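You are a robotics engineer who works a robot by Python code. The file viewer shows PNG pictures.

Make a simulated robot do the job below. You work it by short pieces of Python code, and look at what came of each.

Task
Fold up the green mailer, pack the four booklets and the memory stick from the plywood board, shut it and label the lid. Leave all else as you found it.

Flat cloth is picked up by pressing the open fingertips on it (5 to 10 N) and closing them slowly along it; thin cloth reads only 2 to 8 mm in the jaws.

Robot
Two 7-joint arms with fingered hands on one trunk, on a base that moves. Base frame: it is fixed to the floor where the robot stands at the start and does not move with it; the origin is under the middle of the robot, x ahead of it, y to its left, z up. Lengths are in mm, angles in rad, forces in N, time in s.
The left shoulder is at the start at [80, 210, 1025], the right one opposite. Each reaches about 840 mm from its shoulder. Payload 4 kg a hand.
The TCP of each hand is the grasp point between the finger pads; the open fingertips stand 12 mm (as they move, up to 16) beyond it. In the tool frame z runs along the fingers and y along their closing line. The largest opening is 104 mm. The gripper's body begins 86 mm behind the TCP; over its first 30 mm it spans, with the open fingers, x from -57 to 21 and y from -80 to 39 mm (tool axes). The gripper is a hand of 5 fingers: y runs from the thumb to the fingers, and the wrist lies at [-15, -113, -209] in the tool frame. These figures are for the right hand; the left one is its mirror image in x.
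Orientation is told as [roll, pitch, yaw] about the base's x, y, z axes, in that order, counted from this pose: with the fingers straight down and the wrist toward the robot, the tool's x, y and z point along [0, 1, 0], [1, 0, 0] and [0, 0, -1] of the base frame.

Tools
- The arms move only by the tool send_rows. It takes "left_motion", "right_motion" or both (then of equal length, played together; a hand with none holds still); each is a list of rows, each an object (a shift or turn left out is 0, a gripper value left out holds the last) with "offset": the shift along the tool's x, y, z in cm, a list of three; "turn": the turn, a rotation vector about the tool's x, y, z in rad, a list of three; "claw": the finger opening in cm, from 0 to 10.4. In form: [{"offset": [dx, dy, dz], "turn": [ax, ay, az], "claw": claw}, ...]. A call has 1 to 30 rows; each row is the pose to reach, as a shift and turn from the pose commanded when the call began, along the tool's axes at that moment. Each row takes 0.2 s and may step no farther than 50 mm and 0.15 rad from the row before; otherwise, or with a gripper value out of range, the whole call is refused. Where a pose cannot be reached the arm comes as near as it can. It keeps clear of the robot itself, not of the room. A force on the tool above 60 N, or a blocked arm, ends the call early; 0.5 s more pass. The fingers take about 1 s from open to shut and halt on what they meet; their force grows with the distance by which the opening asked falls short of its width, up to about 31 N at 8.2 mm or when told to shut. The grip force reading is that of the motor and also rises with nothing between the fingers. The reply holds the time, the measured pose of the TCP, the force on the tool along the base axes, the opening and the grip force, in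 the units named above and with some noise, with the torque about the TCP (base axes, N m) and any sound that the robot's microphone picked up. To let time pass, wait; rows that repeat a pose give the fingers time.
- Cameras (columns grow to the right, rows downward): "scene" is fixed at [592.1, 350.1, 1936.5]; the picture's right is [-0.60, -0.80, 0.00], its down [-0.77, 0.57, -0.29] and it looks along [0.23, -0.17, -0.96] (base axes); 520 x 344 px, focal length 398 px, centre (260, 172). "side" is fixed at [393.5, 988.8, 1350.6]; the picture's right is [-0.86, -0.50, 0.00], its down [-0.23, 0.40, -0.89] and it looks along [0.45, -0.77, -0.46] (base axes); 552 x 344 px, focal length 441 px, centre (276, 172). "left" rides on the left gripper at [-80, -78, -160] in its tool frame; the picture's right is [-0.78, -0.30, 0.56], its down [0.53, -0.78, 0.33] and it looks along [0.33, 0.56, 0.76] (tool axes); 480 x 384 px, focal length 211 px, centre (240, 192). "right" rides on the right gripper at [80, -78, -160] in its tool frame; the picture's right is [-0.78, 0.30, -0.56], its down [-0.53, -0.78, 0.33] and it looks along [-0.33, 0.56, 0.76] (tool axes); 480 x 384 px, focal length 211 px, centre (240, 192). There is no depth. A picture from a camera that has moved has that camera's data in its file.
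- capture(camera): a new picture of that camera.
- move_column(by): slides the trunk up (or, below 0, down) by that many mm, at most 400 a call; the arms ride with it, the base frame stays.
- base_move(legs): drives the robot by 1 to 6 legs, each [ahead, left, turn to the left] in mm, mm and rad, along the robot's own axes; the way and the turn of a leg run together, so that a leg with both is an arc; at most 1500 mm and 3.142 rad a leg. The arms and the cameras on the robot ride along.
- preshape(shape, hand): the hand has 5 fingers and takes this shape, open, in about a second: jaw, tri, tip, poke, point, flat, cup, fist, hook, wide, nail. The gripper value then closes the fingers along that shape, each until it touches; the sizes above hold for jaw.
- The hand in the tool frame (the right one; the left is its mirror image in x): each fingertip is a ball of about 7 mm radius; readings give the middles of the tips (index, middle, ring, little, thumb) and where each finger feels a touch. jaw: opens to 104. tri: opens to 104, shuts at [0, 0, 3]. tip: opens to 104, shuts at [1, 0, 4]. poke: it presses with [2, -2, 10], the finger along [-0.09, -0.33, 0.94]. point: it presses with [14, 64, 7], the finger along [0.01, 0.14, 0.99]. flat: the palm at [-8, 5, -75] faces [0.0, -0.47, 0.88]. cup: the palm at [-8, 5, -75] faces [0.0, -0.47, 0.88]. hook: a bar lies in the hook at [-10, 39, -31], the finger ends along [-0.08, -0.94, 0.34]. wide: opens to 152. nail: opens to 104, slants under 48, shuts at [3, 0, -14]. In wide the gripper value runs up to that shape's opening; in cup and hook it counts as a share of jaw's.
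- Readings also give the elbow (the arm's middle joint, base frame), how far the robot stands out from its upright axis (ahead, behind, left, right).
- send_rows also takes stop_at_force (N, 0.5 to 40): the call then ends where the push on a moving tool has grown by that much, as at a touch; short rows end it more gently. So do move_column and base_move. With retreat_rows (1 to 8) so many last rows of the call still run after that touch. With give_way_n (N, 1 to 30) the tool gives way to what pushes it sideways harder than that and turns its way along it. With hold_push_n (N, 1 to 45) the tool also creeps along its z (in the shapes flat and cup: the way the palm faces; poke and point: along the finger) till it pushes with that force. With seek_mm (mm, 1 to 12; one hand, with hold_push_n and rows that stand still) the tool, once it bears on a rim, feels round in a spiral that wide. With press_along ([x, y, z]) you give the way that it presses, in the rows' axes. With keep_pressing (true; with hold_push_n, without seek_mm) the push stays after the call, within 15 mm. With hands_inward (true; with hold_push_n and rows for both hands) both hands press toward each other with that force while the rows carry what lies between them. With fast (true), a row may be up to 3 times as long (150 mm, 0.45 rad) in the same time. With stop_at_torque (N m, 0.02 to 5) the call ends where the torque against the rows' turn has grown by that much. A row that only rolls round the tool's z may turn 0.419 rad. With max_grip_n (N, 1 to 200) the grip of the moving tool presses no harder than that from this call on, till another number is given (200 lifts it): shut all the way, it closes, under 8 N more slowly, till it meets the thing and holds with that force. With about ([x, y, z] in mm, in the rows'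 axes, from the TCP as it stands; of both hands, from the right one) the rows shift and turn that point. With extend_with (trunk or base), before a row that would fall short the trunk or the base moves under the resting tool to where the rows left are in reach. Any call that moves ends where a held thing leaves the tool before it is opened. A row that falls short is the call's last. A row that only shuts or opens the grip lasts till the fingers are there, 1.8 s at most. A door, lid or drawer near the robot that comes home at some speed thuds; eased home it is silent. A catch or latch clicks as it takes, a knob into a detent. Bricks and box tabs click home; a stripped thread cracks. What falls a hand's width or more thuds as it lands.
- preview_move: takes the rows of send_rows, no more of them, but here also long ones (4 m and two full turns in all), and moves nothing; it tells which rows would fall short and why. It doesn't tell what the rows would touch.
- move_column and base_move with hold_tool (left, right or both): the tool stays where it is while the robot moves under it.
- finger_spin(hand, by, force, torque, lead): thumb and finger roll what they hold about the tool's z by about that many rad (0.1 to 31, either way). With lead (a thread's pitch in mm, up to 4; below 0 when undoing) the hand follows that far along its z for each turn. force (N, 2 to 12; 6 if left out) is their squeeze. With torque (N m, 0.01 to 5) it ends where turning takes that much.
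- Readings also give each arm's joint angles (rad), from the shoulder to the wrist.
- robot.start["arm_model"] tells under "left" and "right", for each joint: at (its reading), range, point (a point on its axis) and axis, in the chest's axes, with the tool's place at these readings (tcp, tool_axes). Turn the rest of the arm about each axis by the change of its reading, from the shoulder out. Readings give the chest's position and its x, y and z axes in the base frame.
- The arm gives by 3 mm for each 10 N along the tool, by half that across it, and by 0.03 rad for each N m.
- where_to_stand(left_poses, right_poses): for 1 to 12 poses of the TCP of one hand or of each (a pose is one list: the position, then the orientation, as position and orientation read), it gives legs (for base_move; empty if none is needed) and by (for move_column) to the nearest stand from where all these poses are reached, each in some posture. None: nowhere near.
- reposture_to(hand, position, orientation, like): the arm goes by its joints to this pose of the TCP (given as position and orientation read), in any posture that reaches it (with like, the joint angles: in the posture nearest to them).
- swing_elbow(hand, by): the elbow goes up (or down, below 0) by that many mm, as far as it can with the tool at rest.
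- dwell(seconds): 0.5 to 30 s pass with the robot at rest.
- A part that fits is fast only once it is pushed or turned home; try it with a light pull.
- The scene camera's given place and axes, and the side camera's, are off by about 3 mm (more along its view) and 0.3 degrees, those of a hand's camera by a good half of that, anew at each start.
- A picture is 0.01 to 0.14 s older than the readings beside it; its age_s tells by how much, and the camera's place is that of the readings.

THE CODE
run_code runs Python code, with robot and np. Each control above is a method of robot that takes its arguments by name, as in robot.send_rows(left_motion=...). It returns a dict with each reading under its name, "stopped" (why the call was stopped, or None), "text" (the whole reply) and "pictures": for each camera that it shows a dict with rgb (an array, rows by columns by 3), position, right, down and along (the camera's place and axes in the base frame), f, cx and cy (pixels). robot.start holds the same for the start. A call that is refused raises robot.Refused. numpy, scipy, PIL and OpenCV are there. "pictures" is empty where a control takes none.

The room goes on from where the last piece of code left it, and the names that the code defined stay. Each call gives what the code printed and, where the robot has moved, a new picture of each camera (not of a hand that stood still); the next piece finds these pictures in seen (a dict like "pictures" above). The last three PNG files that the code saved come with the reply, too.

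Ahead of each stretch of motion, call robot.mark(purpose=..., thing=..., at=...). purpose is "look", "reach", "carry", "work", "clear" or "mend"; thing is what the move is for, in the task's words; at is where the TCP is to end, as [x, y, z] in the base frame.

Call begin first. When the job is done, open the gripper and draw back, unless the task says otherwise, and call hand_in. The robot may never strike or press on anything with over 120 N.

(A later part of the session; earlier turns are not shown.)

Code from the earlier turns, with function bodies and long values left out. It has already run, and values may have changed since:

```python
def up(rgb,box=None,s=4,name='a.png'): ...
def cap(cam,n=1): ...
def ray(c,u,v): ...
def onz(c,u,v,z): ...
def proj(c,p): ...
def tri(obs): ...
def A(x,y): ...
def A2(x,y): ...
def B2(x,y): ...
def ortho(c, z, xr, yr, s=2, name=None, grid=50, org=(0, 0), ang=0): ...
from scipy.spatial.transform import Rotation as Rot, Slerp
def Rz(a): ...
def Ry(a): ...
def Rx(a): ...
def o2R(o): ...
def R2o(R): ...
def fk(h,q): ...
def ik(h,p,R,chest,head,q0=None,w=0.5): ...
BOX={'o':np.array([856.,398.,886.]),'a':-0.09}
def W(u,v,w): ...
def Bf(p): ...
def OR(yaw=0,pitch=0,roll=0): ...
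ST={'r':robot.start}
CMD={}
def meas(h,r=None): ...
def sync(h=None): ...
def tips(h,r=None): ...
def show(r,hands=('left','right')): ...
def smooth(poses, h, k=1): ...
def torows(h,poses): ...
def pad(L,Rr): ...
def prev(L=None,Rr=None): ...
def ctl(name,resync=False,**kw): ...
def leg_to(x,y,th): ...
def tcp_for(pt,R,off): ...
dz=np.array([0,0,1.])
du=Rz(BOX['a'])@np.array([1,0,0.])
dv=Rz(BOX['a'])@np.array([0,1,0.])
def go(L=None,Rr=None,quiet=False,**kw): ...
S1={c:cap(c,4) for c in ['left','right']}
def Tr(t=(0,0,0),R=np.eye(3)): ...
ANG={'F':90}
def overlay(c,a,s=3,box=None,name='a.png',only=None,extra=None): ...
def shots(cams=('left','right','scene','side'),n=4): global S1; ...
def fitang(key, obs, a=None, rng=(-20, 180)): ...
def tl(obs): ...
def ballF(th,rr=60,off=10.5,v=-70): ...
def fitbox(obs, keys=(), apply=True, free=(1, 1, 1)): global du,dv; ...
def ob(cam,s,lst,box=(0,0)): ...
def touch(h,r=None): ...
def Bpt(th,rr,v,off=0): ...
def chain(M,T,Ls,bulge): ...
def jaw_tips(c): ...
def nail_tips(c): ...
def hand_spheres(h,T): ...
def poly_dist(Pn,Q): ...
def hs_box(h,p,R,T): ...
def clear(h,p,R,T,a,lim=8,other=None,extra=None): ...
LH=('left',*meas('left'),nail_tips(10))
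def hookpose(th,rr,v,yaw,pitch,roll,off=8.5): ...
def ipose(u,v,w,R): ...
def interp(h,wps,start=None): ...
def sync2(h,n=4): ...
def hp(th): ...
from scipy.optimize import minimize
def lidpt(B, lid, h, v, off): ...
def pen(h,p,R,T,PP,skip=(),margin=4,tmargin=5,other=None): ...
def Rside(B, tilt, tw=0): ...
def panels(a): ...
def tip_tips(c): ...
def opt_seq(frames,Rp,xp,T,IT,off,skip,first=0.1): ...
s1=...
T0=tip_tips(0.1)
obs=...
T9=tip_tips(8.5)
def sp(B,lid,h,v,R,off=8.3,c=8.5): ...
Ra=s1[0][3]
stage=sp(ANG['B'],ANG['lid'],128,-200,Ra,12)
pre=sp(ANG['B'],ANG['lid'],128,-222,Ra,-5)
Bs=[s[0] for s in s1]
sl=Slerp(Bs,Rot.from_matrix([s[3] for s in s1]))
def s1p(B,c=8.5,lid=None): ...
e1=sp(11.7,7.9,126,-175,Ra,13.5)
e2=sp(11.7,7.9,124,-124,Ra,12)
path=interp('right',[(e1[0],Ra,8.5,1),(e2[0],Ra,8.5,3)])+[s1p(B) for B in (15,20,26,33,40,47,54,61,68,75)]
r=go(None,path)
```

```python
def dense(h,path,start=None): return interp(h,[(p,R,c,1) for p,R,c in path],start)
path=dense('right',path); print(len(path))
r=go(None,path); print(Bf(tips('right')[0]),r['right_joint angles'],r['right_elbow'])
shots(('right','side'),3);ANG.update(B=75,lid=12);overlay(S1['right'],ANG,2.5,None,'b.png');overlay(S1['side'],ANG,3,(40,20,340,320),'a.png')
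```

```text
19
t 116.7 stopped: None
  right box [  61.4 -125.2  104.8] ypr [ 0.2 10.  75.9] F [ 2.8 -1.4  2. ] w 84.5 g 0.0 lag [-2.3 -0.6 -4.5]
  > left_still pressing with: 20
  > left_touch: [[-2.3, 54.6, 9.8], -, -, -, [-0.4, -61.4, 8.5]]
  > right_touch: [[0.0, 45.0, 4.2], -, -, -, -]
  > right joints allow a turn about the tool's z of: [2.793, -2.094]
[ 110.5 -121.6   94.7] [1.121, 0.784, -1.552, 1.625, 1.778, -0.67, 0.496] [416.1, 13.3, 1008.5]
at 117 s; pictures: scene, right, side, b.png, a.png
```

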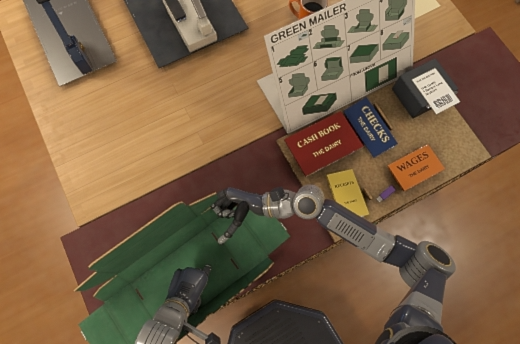

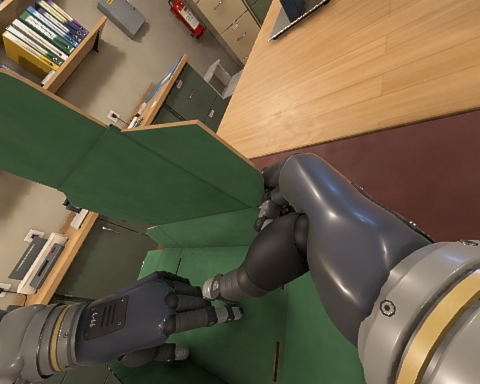

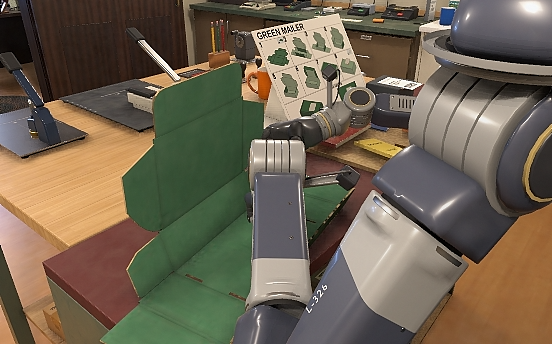

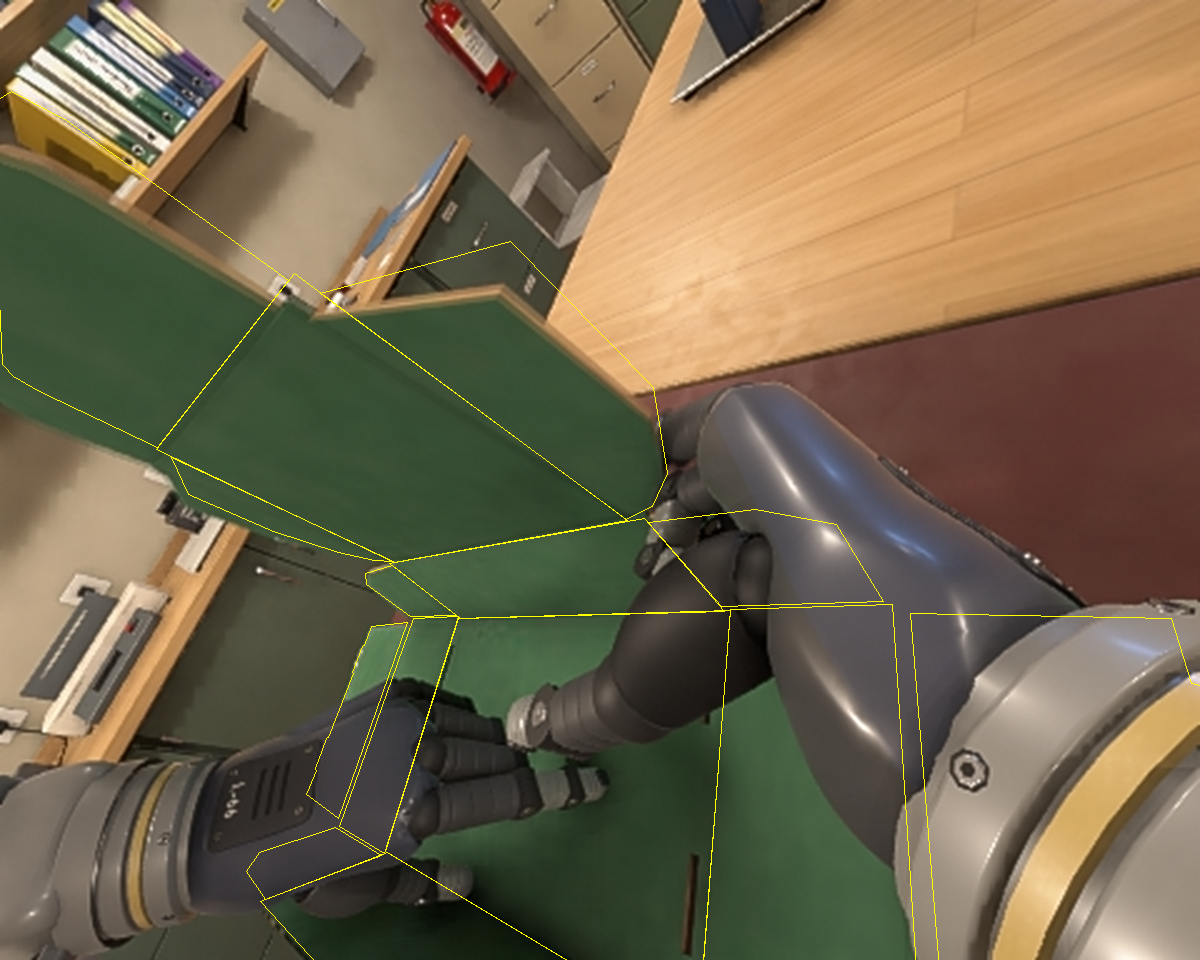

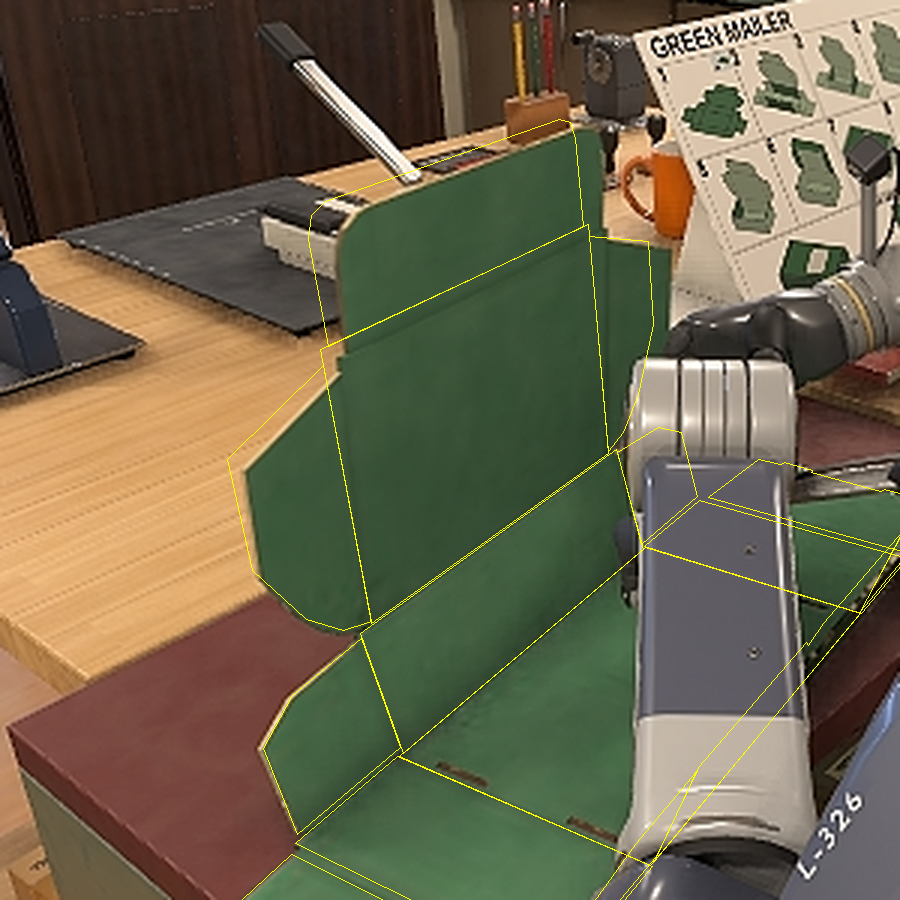

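```python
def opt_seq(frames,xp,T,IT,off,skip,lid=16):
    sol=[];q=np.array(ST['r']['right_joint angles'])
    for i,(B,ht,Rb,wt) in enumerate(frames):
        a=dict(ANG,B=B,lid=lid); PP={k:v for k,v in panels(a).items() if k in ('B','lid','fR','eBR','eFR','F','T','SR','IR')}
        def f(x):
            R=Rot.from_rotvec(x[:3]/50).as_matrix()@Rb; p=tcp_for(W(*lidpt(B,lid,x[3],x[4],off)),R,IT)
            return pen('right',p,R,T,PP,skip,tmargin=15)+wt*np.sum(x[:3]**2)+1.5*(x[3]-ht)**2+2.0*(x[4]+121)**2+max(0,105-Bf(p+R@[-15,-113,-209.])[2])**2*0.2
        s=minimize(f,np.r_[0,0,0,xp],method='Powell',options=dict(maxfev=600,xtol=.05,ftol=.01))
        Rp=Rot.from_rotvec(s.x[:3]/50).as_matrix()@Rb; xp=s.x[3:]; p=tcp_for(W(*lidpt(B,lid,*xp,off)),Rp,IT)
        q,e,m=ik('right',p,Rp,np.array(ST['r']['chest position']),-0.1,q); sol.append((B,xp,p,Rp,q))
        Rl=Rz(-BOX['a'])@Rp
        print(B,xp,'y',Rl[:,1].round(2).tolist(),'z',Rl[:,2].round(2).tolist(),clear('right',p,Rp,T,a,4,LH if B<100 else None),'wr',Bf(p+Rp@[-15,-113,-209.]),'ik %.1f %.2f'%(e,m),'L',{k:v for k,v in clear(*LH,a,20).items() if k.split('/')[1] in('lid','T','B','fL')} if B<100 else '')
    return sol
s2=opt_seq([(95,89,Rside(105,25),.2),(110,89,Rside(112,25),.2),(125,89,Rside(120,22),.2),(140,89,Rside(128,18),.2)],np.array([89,-121.]),T0,np.array([0.5,0,3]),0,('idx3','th3'))
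```

```text
95 [  88.8 -121.6] y [0.96, 0.12, 0.24] z [0.01, 0.88, -0.47] {'th3/fR': -2, 'idx3/fR': -1, 'mid2/fR': 3, 'mid3/fR': 3, 'idx3/lid': 4, 'lit2/eBR': 4, 'lit3/eBR': 4} wr [ -38.7 -329.7  147.1] ik 0.0 1.00 L {}
110 [  89.1 -121.6] y [0.93, 0.09, 0.36] z [0.09, 0.88, -0.47] {'th3/fR': -2, 'idx3/fR': -1, 'lit2/eBR': 3, 'mid2/fR': 3, 'mid3/fR': 3, 'idx3/lid': 4, 'lit3/eBR': 4} wr [ -74.5 -325.1  130.9] ik 0.0 0.90 L 
125 [  88.6 -122.6] y [0.87, 0.04, 0.5] z [0.21, 0.88, -0.44] {'th3/fR': -2, 'idx3/fR': -1, 'th1/fR': 2, 'mid2/fR': 3, 'lit2/eBR': 4, 'mid3/fR': 4} wr [-109.7 -320.4   95.7] ik 0.0 0.88 L 
140 [  87.4 -125. ] y [0.6, 0.43, 0.67] z [0.02, 0.83, -0.55] {'th3/fR': -3, 'idx3/fR': -2, 'th2/fR': -2, 'th1/fR': 3, 'idx3/lid': 4} wr [ -48.8 -356.    87.5] ik 0.0 0.64 L
at 117 s; pictures: none, as the robot has not moved
```

```python
Ra=CMD['right'][1]; Rb=s2[0][3]; sl2=Slerp([0,1],Rot.from_matrix([Ra,Rb]))
path=[]
for s,B,c in [(0.2,80,7.5),(0.4,84,6.2),(0.6,88,4.8),(0.8,92,3.4),(1,95,2.0),(1,95,1.2)]:
    path.append(sp(B,16,np.interp(s,[0,1],[91,86]),-121,sl2(s).as_matrix(),8.3,c))
path=dense('right',path)
r=go(None,path); print(Bf(tips('right')[0]),lidpt(95,16,89,-121,8.3))
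pin=tcp_for(W(*lidpt(95,16,86,-121,0)),Rb,np.array([0.5,0,3]))
r=go(None,[(pin,Rb,0.0),(pin,Rb,0.0)],max_grip_n=16); print([Bf(t) for t in tips('right')[[0,4]]])
shots(('right','side'),3);ANG.update(B=95,lid=16);overlay(S1['right'],ANG,2.5,None,'b.png');overlay(S1['side'],ANG,3,(40,20,340,320),'a.png')
```

```text
t 120.8 stopped: None
  right box [  62.4 -126.1   90.2] ypr [  7.3 -13.8  61.5] F [1.9 1.8 2.3] w 12.5 g 16.4 lag [ 1.7  0.3 -3.2]
  > left_still pressing with: 20
  > left_touch: [[-3.0, 54.6, 10.0], -, -, -, [0.3, -60.9, 9.1]]
  > right_touch: [[1.4, 4.5, 1.8], -, -, -, [2.2, 1.4, -1.4]]
  > right joints allow a turn about the tool's z of: [0.175, -2.443]
[  69.4 -122.3   92.9] [  75.1 -121.    91.9]
t 121.8 stopped: None
  right box [  68.1 -127.    91.1] ypr [  7.4 -14.2  61.1] F [ 0.5 -2.6  6.5] w 11.0 g 15.4 lag [ 0.4  3.1 -4. ]
  > left_still pressing with: 20
  > left_touch: [[-2.9, 54.7, 9.6], -, -, -, [-0.2, -60.2, 8.3]]
  > right_touch: [[1.1, 4.6, 2.6], -, -, -, [2.1, 1.2, -0.9]]
  > right joints allow a turn about the tool's z of: [0.175, -2.094]
[array([  75.7, -124. ,   92.8]), array([  63.5, -126.9,   90.8])]
at 122 s; pictures: scene, right, side, b.png, a.png
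```

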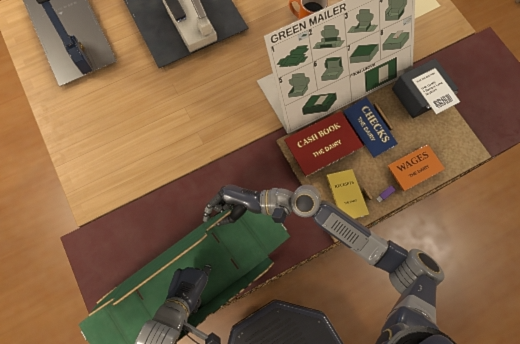

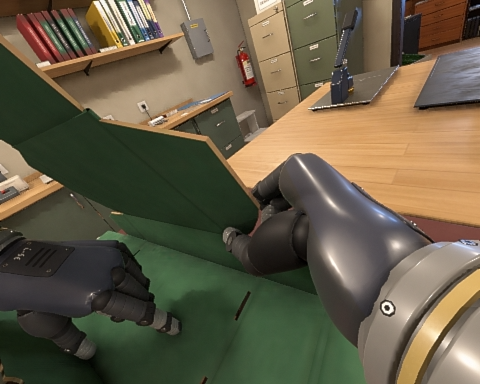

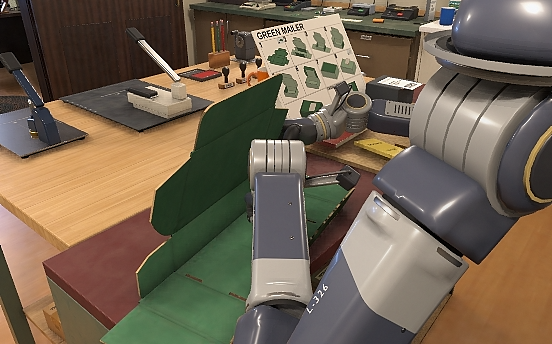

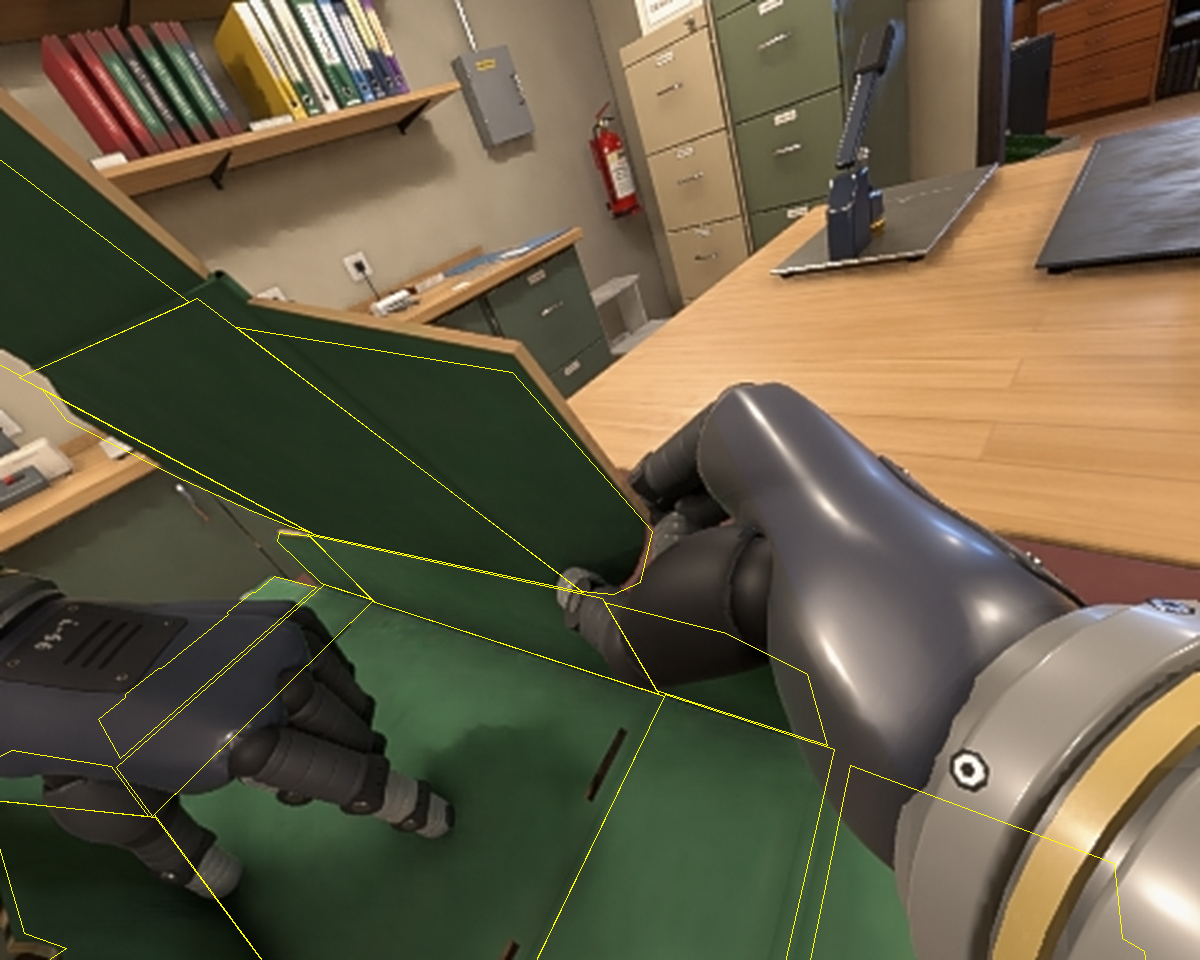

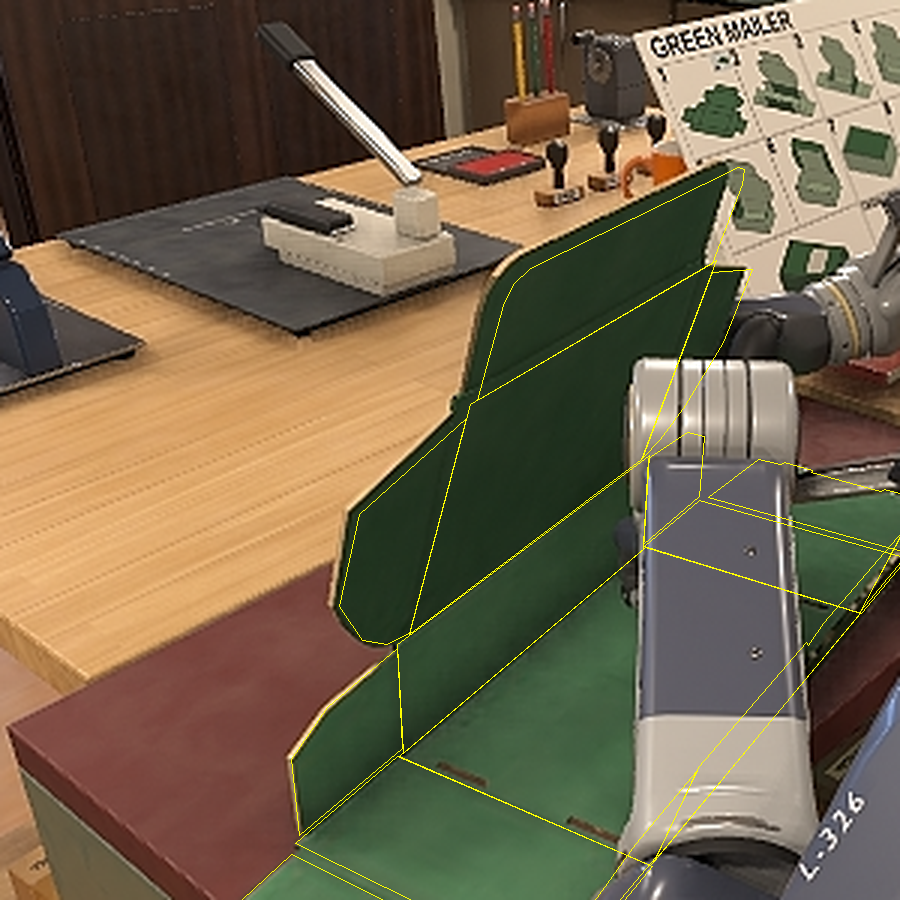

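```python
ANG.update(B=94,lid=13.5)
robot.mark(purpose='reach',thing='green mailer, left front ear',at=W(-100,265,105).tolist())
p,R=CMD['left']; pr,Rr_=CMD['right']
L=smooth(interp('left',[(p+dz*14+du*1,R,None,1),(W(-50,-14,70),R,9.0,2),(W(-62,10,108),OR(-50,-5),7.5,2),(W(-85,150,120),OR(-40,-12),5.5,3),(W(-100,265,105),OR(-30,-20),5.0,3)]),'left')
Rr=interp('right',[(pr-dv*1.5,Rr_,0.0,1)])
for q,R,c in L: print(Bf(q),clear('left',q,R,nail_tips(c),ANG,12))
print([clear('left',*L[-1][:2],nail_tips(5),dict(ANG,B=b),25) for b in (110,125,140,145)])
prev(L,Rr)
```

```text
[-34.8 -14.6  21.7] {'th3/F': 5, 'th3/base': 8, 'th2/F': 8, 'idx3/base': 11}
[-41.2 -14.3  44.4] {'th3/F': 9, 'th2/F': 10}
[-49.3 -11.1  68.4] {'th3/F': 11}
[-56.  -2.  89.] {}
[-61.9  15.8 104. ] {}
[-67.8  45.  111. ] {}
[-73.5  80.  114. ] {}
[-79.2 115.  117. ] {}
[-84.8 150.8 118. ] {}
[-90.  188.3 115. ] {}
[-95.  226.7 110. ] {}
[-100.  265.  105.] {}
[{}, {}, {}, {}]
every row is in reach
left fingertips at the last pose, as now bent (base frame): [[676.0, 712.0, 998.0], [622.0, 754.0, 1031.0], [625.0, 770.0, 1037.0], [629.0, 782.0, 1043.0], [587.0, 760.0, 968.0]]
right fingertips at the last pose, as now bent (base frame): [[810.0, 349.0, 971.0], [803.0, 289.0, 989.0], [806.0, 275.0, 978.0], [807.0, 266.0, 970.0], [797.0, 346.0, 970.0]]
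at 122 s; pictures: scene, side
```

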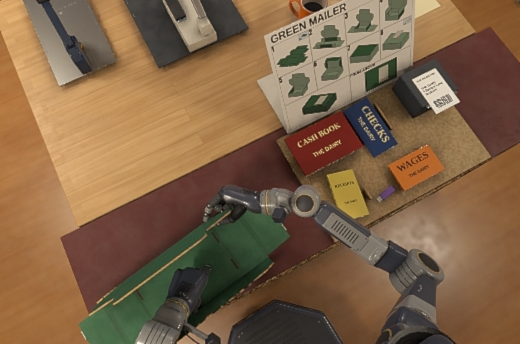

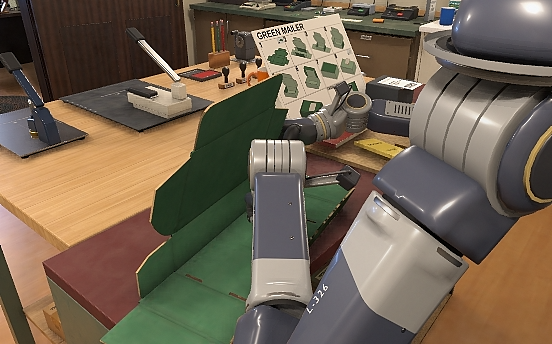

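```python
r=go(L,Rr)
shots(('left','right','scene'),3);overlay(S1['left'],ANG,2.5,None,'b.png');overlay(S1['scene'],ANG,4,(40,120,340,344),'a.png')
print(r['left_joint angles'],r['left_elbow'])
```

```text
t 128.0 stopped: None
  left box [-99.5 263.9 103.7] ypr [-30.3 -19.    0.3] F [ 0.2 -0.1 -0.1] w 40.1 g 0.0 lag [-0.5  1.1  1.3]
  right box [  68.1 -127.2   90.9] ypr [  7.4 -14.1  61.1] F [ 2.1 -0.   6.6] w 11.1 g 16.1 lag [ 0.4  1.8 -3.8]
  > right_touch: [[1.8, 4.1, 2.6], -, -, -, [1.3, 1.0, -1.6]]
  > left joints allow a turn about the tool's z of: [3.491, -0.698]
  > right joints allow a turn about the tool's z of: [0.175, -2.094]
[1.813, 0.119, -0.569, 2.238, 1.227, -1.991, -0.918] [391.1, 654.5, 922.9]
at 128 s; pictures: scene, left, side, b.png, a.png
```

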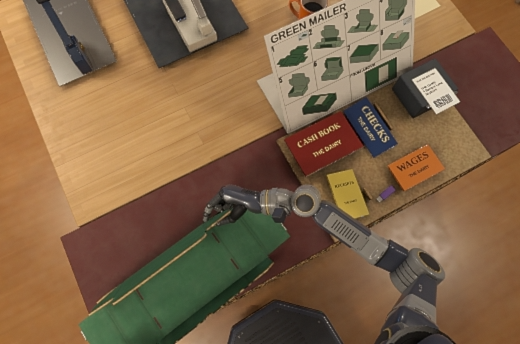

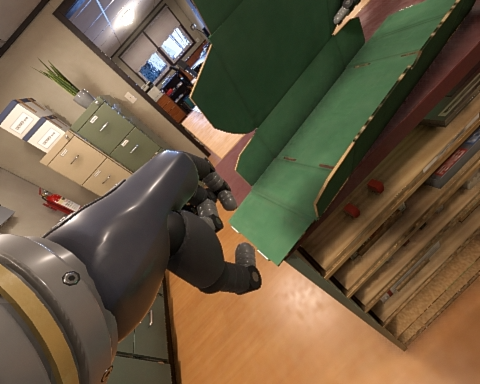

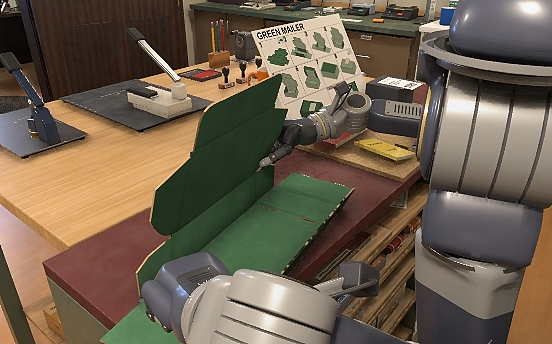

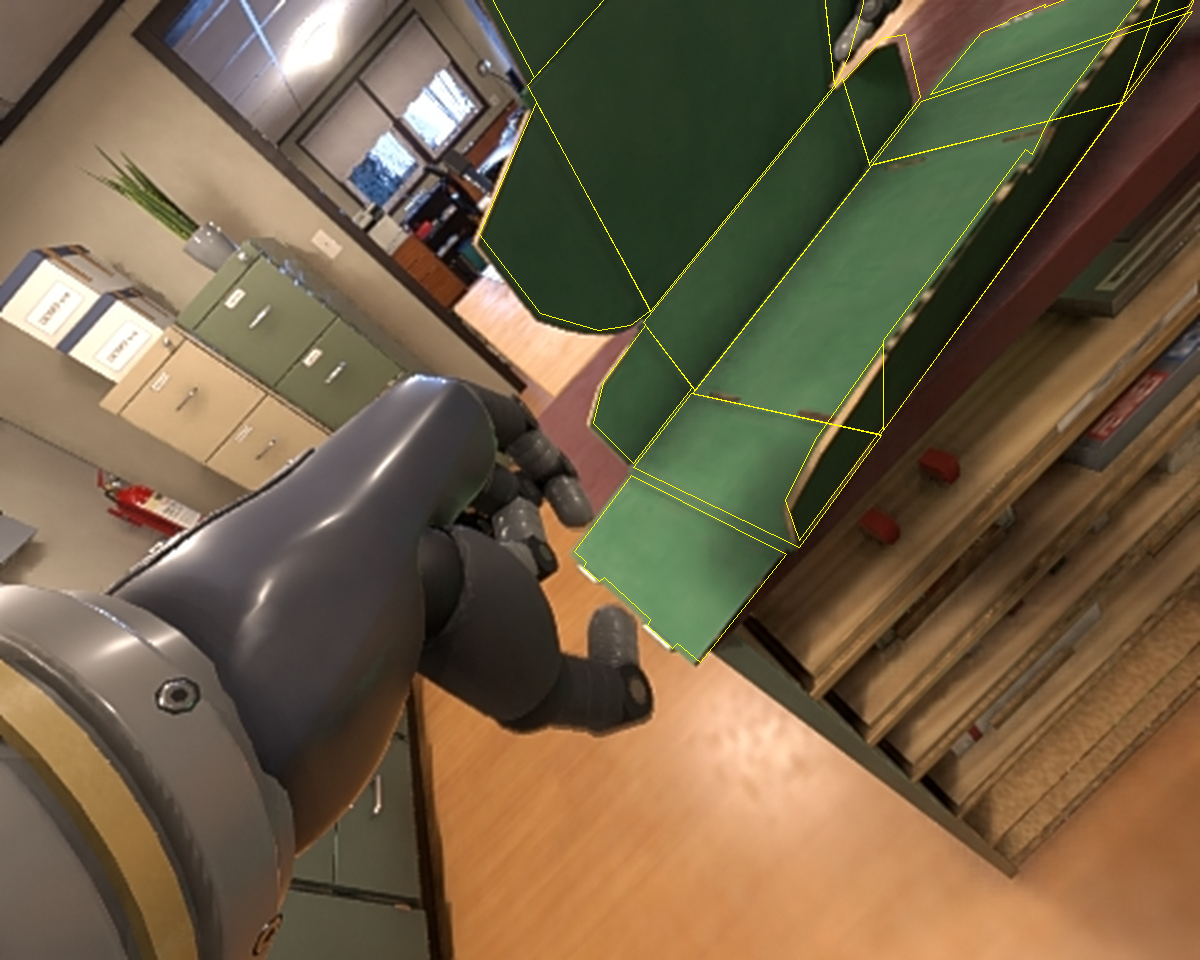

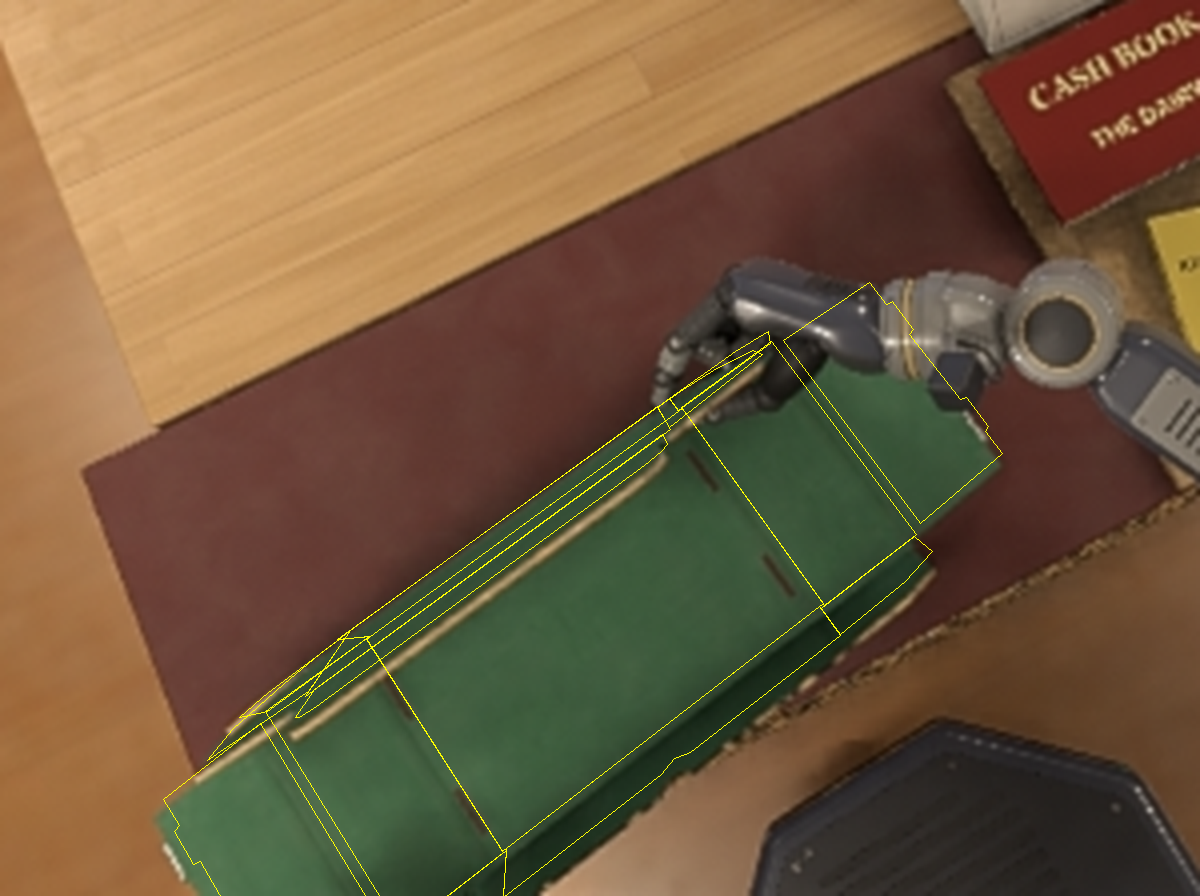

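```python
robot.mark(purpose='work',thing='green mailer, back wall',at=W(8,-126,50).tolist())
sl3=Slerp([95,110,125,142],Rot.from_matrix([s2[0][3],s2[1][3],s2[2][3],s2[2][3]]))
PIN=np.array([0.5,0,3])
def pinp(B,dn=3.0,lid=14):
    R=sl3(np.clip(B,95,142)).as_matrix(); return (tcp_for(W(*(lidpt(B,lid,90.5,-123,0)-[0,0,dn])),R,PIN),R,0.0)
print(Bf(pinp(94)[0]),Bf(CMD['right'][0]))
path=dense('right',[pinp(B) for B in (97,102,108,114,120,126,131,135,137)]); path+=[path[-1]]*3
prev(None,path)
r=go(None,path); print([Bf(t) for t in tips('right')[[0,4]]],r['right_joint angles'],r['right_elbow'])
shots(('left','right','side'),3);ANG.update(B=135,lid=14);overlay(S1['left'],ANG,2.5,None,'b.png');overlay(S1['side'],ANG,3,(40,60,400,344),'a.png')
```

```text
[  69.  -125.9   88.7] [  68.5 -125.4   87.1]
every row is in reach
right fingertips at the last pose, as now bent (base frame): [[751.0, 347.0, 945.0], [735.0, 288.0, 959.0], [739.0, 274.0, 949.0], [742.0, 265.0, 940.0], [740.0, 345.0, 939.0]]
t 130.8 stopped: None
  right box [  10.1 -127.    60.1] ypr [  2.8 -29.7  60. ] F [ 0.8 -0.6  3.6] w 9.7 g 16.4 lag [ 0.   1.1 -2.4]
  > left_mean force: [-0.11, 0.17, -0.11]
  > right_mean force: [1.0, -0.85, 3.09]
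  > right_touch: [[3.7, 4.5, 3.3], -, -, -, [1.7, 0.1, -0.8]]
  > right joints allow a turn about the tool's z of: [0.175, -2.618]
[array([  14.3, -121.7,   67.7]), array([   5.4, -127.4,   58.2])] [1.716, 0.431, -1.936, 1.705, 1.929, -0.674, -0.702] [313.3, 98.1, 955.2]
at 131 s; pictures: scene, right, side, b.png, a.png
```

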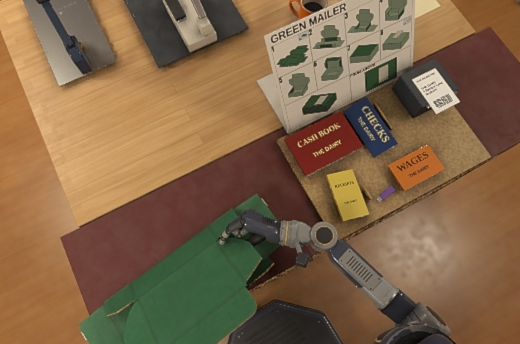

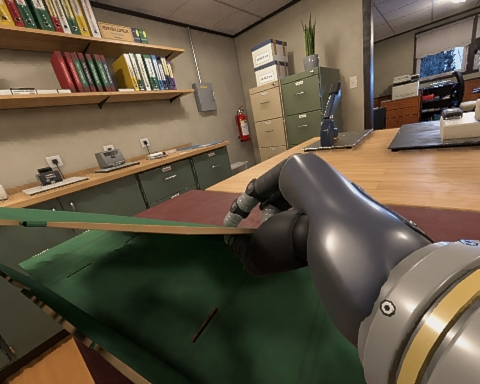

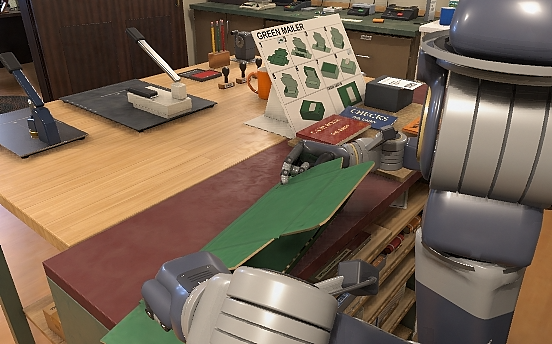

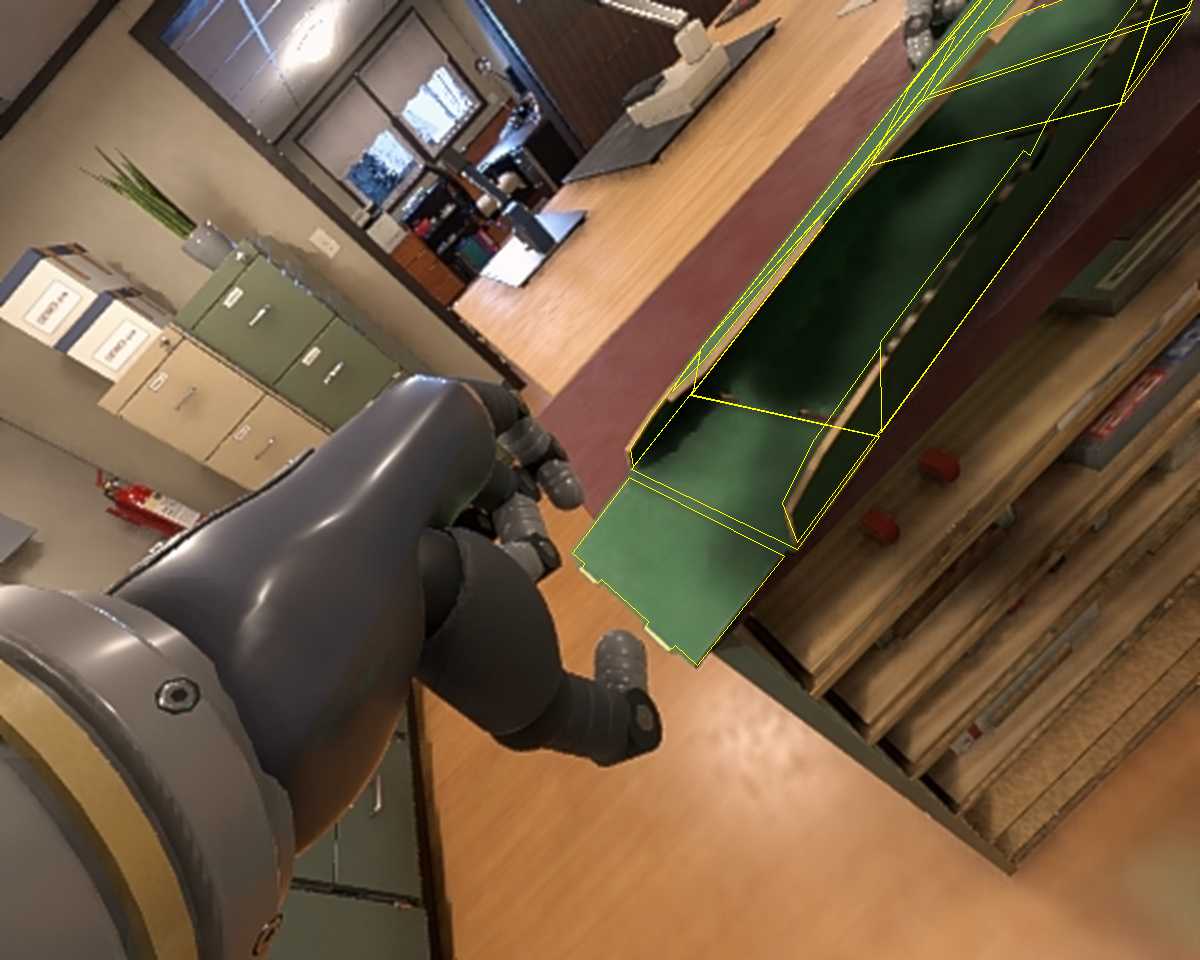

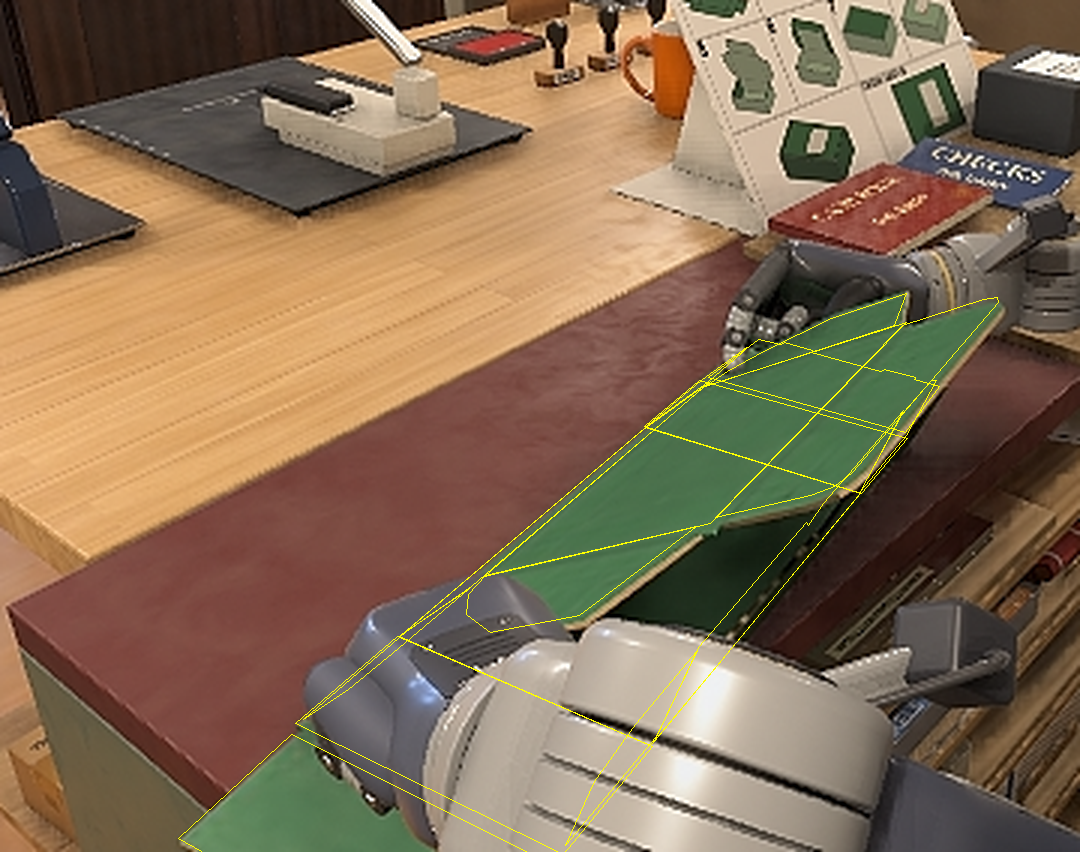

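```python
path=dense('right',[pinp(B) for B in (140,143,146,149)])
r=go(None,path,stop_at_force=4); print([Bf(t) for t in tips('right')[[0,4]]],r['right_joint angles'],r['right_elbow'])
r=ctl('dwell',seconds=3)
shots(('left','side'),3);ANG.update(B=143,lid=14);overlay(S1['left'],ANG,4,(220,0,480,280),'b.png');overlay(S1['side'],ANG,3,(40,60,400,344),'a.png')
```

```text
t 132.0 stopped: stopped in row 3 (right hand): the force on the tool changed by as much as was asked; the commanded pose now lies on the row's line, as far along as the tool got
  right box [   3.8 -125.2   60.1] ypr [  3.1 -30.1  60.6] F [0.6 0.9 5.9] w 9.0 g 15.9 lag [-0.2 -0.3 -1.8]
  > right_touch: [[-2.0, 6.1, 6.2], -, -, -, [1.2, -1.5, -0.8]]
  > right joints allow a turn about the tool's z of: [0.175, -2.618]
  > stopped in row 3 (right hand): the force on the tool changed by as much as was asked; the commanded pose now lies on the row's line, as far along as the tool got
[array([  10.7, -122. ,   63.1]), array([   0.7, -125.5,   55.9])] [1.714, 0.464, -1.965, 1.702, 2.005, -0.658, -0.756] [312.2, 90.9, 958.7]
t 135.0 stopped: None
  left box [-99.3 264.4 103.7] ypr [-30.4 -18.9   0.4] F [-0.4 -0.3 -0.2] w 49.9 g 0.1 lag [-0.7  0.6  1.3]
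  right box [   6.2 -126.    59.7] ypr [  3.1 -30.1  60.6] F [-1.4  0.3  5.9] w 8.6 g 15.6 lag [-2.6  0.5 -1.4]
  > left_mean force: [0.0, 0.02, 0.07]
  > right_mean force: [-1.27, 1.19, 6.53]
  > right_touch: [[0.0, 4.8, 5.1], -, -, -, [1.7, -1.3, -1.4]]
at 135 s; pictures: scene, right, side, b.png, a.png
```

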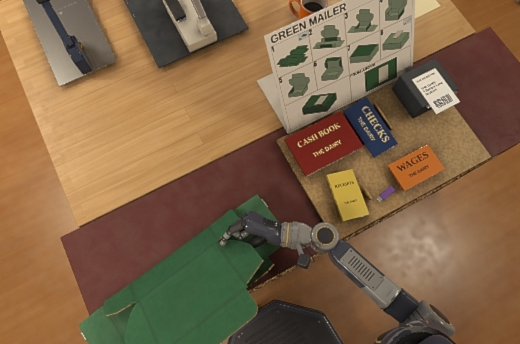

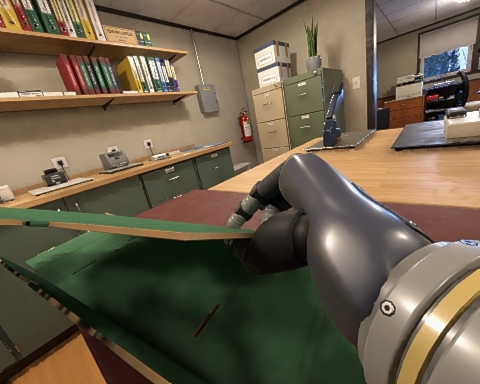

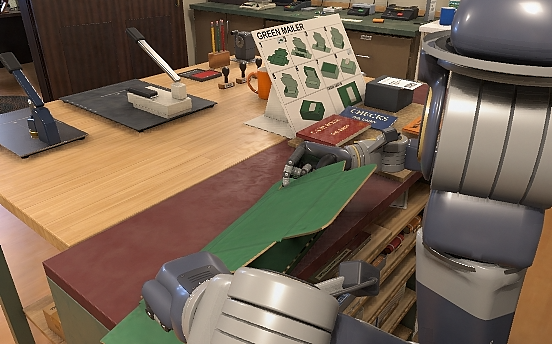

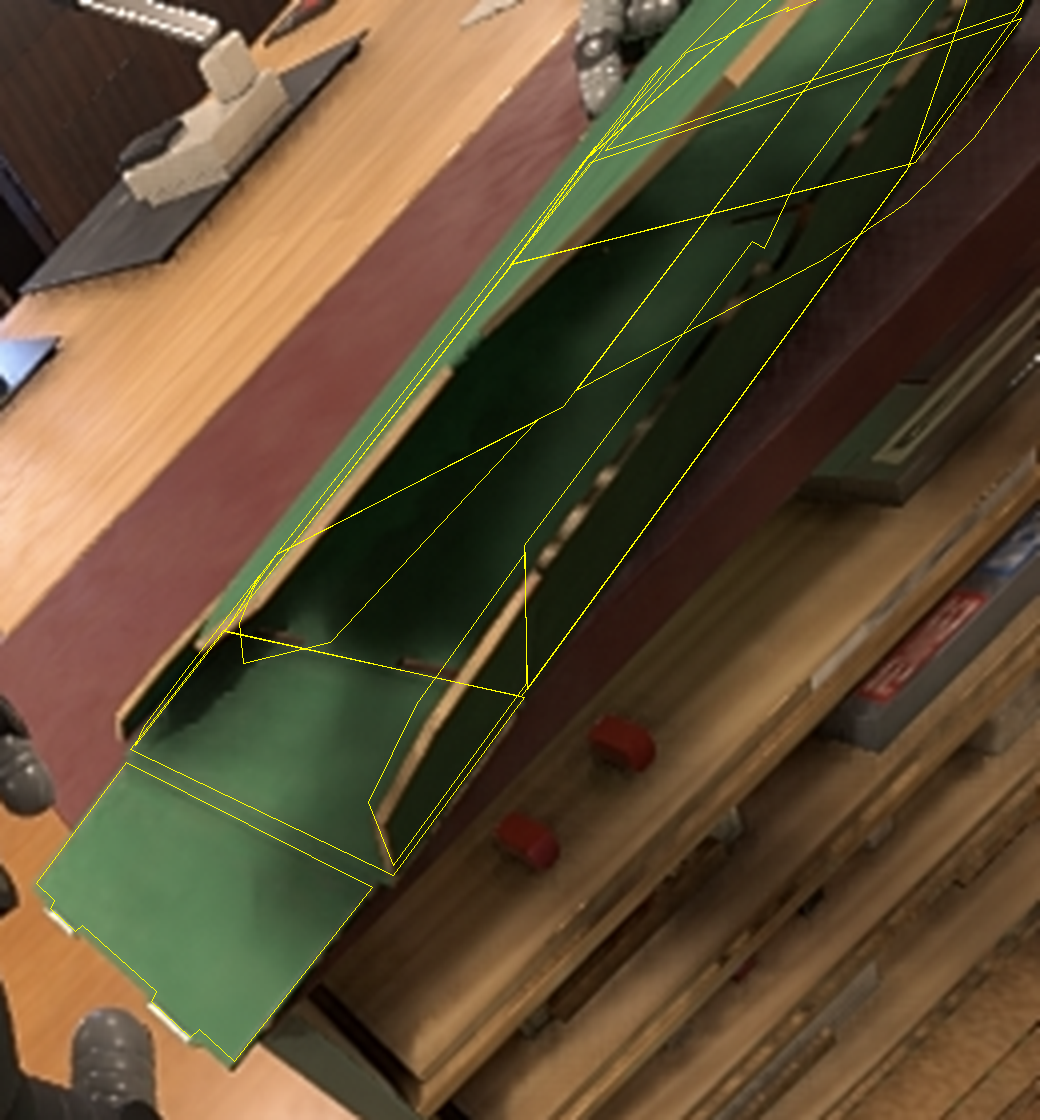

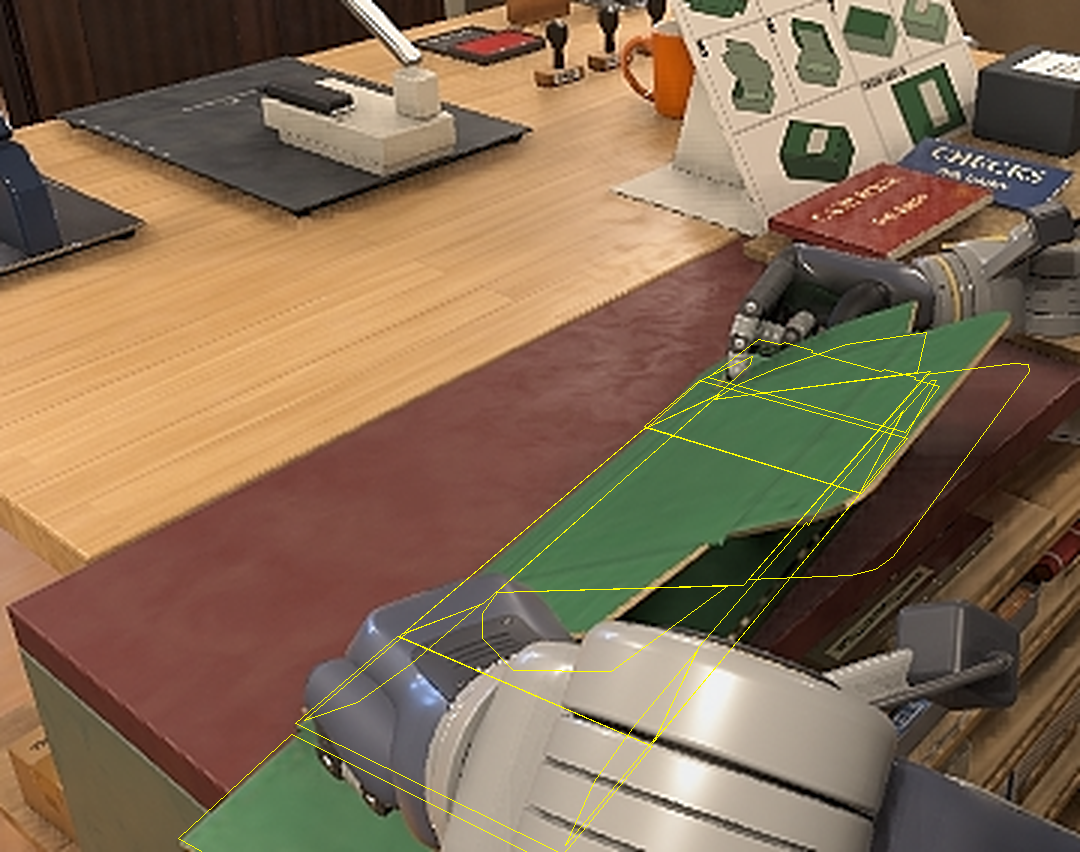

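```python
sync('right'); p,R=meas('right'); CMD['right']=(p+Rz(BOX['a'])@np.array([0,-0.5,-3.0]),R)
Rc=Rside(80,24); sl4=Slerp([66,95],Rot.from_matrix([Rc,s2[0][3]]))
def pinq(B,dn,c=0.0):
    R=sl4(B).as_matrix(); return (tcp_for(W(*(lidpt(B,12,90.5,-123,0)-[0,0,dn])),R,PIN),R,c)
path=[pinp(B) for B in (134,126,116,106,96)]+[pinq(86,2.5),pinq(77,1.5),pinq(70,0.5),pinq(67,0)]
r=go(None,dense('right',path))
robot.mark(purpose='clear',thing='green mailer, back wall',at=W(100,-205,120).tolist())
p,R=CMD['right']
path=interp('right',[(p,R,3.0,2),(p-R[:,2]*35,R,5.0,2),(p-R[:,2]*85,R,6.5,2)])
r=go(None,path,max_grip_n=200)
shots(('left','right','side'),3);ANG.update(B=63,lid=9);overlay(S1['left'],ANG,2.5,None,'b.png');overlay(S1['side'],ANG,3,(40,20,400,344),'a.png')
```

```text
t 138.1 stopped: None
  right box [ 111.6 -127.3   89.3] ypr [-0.3  9.3 65.2] F [3.4 0.9 8.5] w 6.6 g 16.1 lag [-0.3  1.4 -3.1]
  > right_touch: [[0.8, 2.8, 2.6], -, -, -, [3.0, 0.0, 1.4]]
  > right joints allow a turn about the tool's z of: [2.443, -1.745]
t 142.0 stopped: None
  right box [ 115.8 -202.4  121.7] ypr [-0.3  9.7 64.9] F [-0.2  0.  -0.8] w 61.1 g 0.2 lag [ 1.3 -1.1 -1.2]
  > right joints allow a turn about the tool's z of: [2.269, -1.745]
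at 142 s; pictures: scene, right, side, b.png, a.png
```

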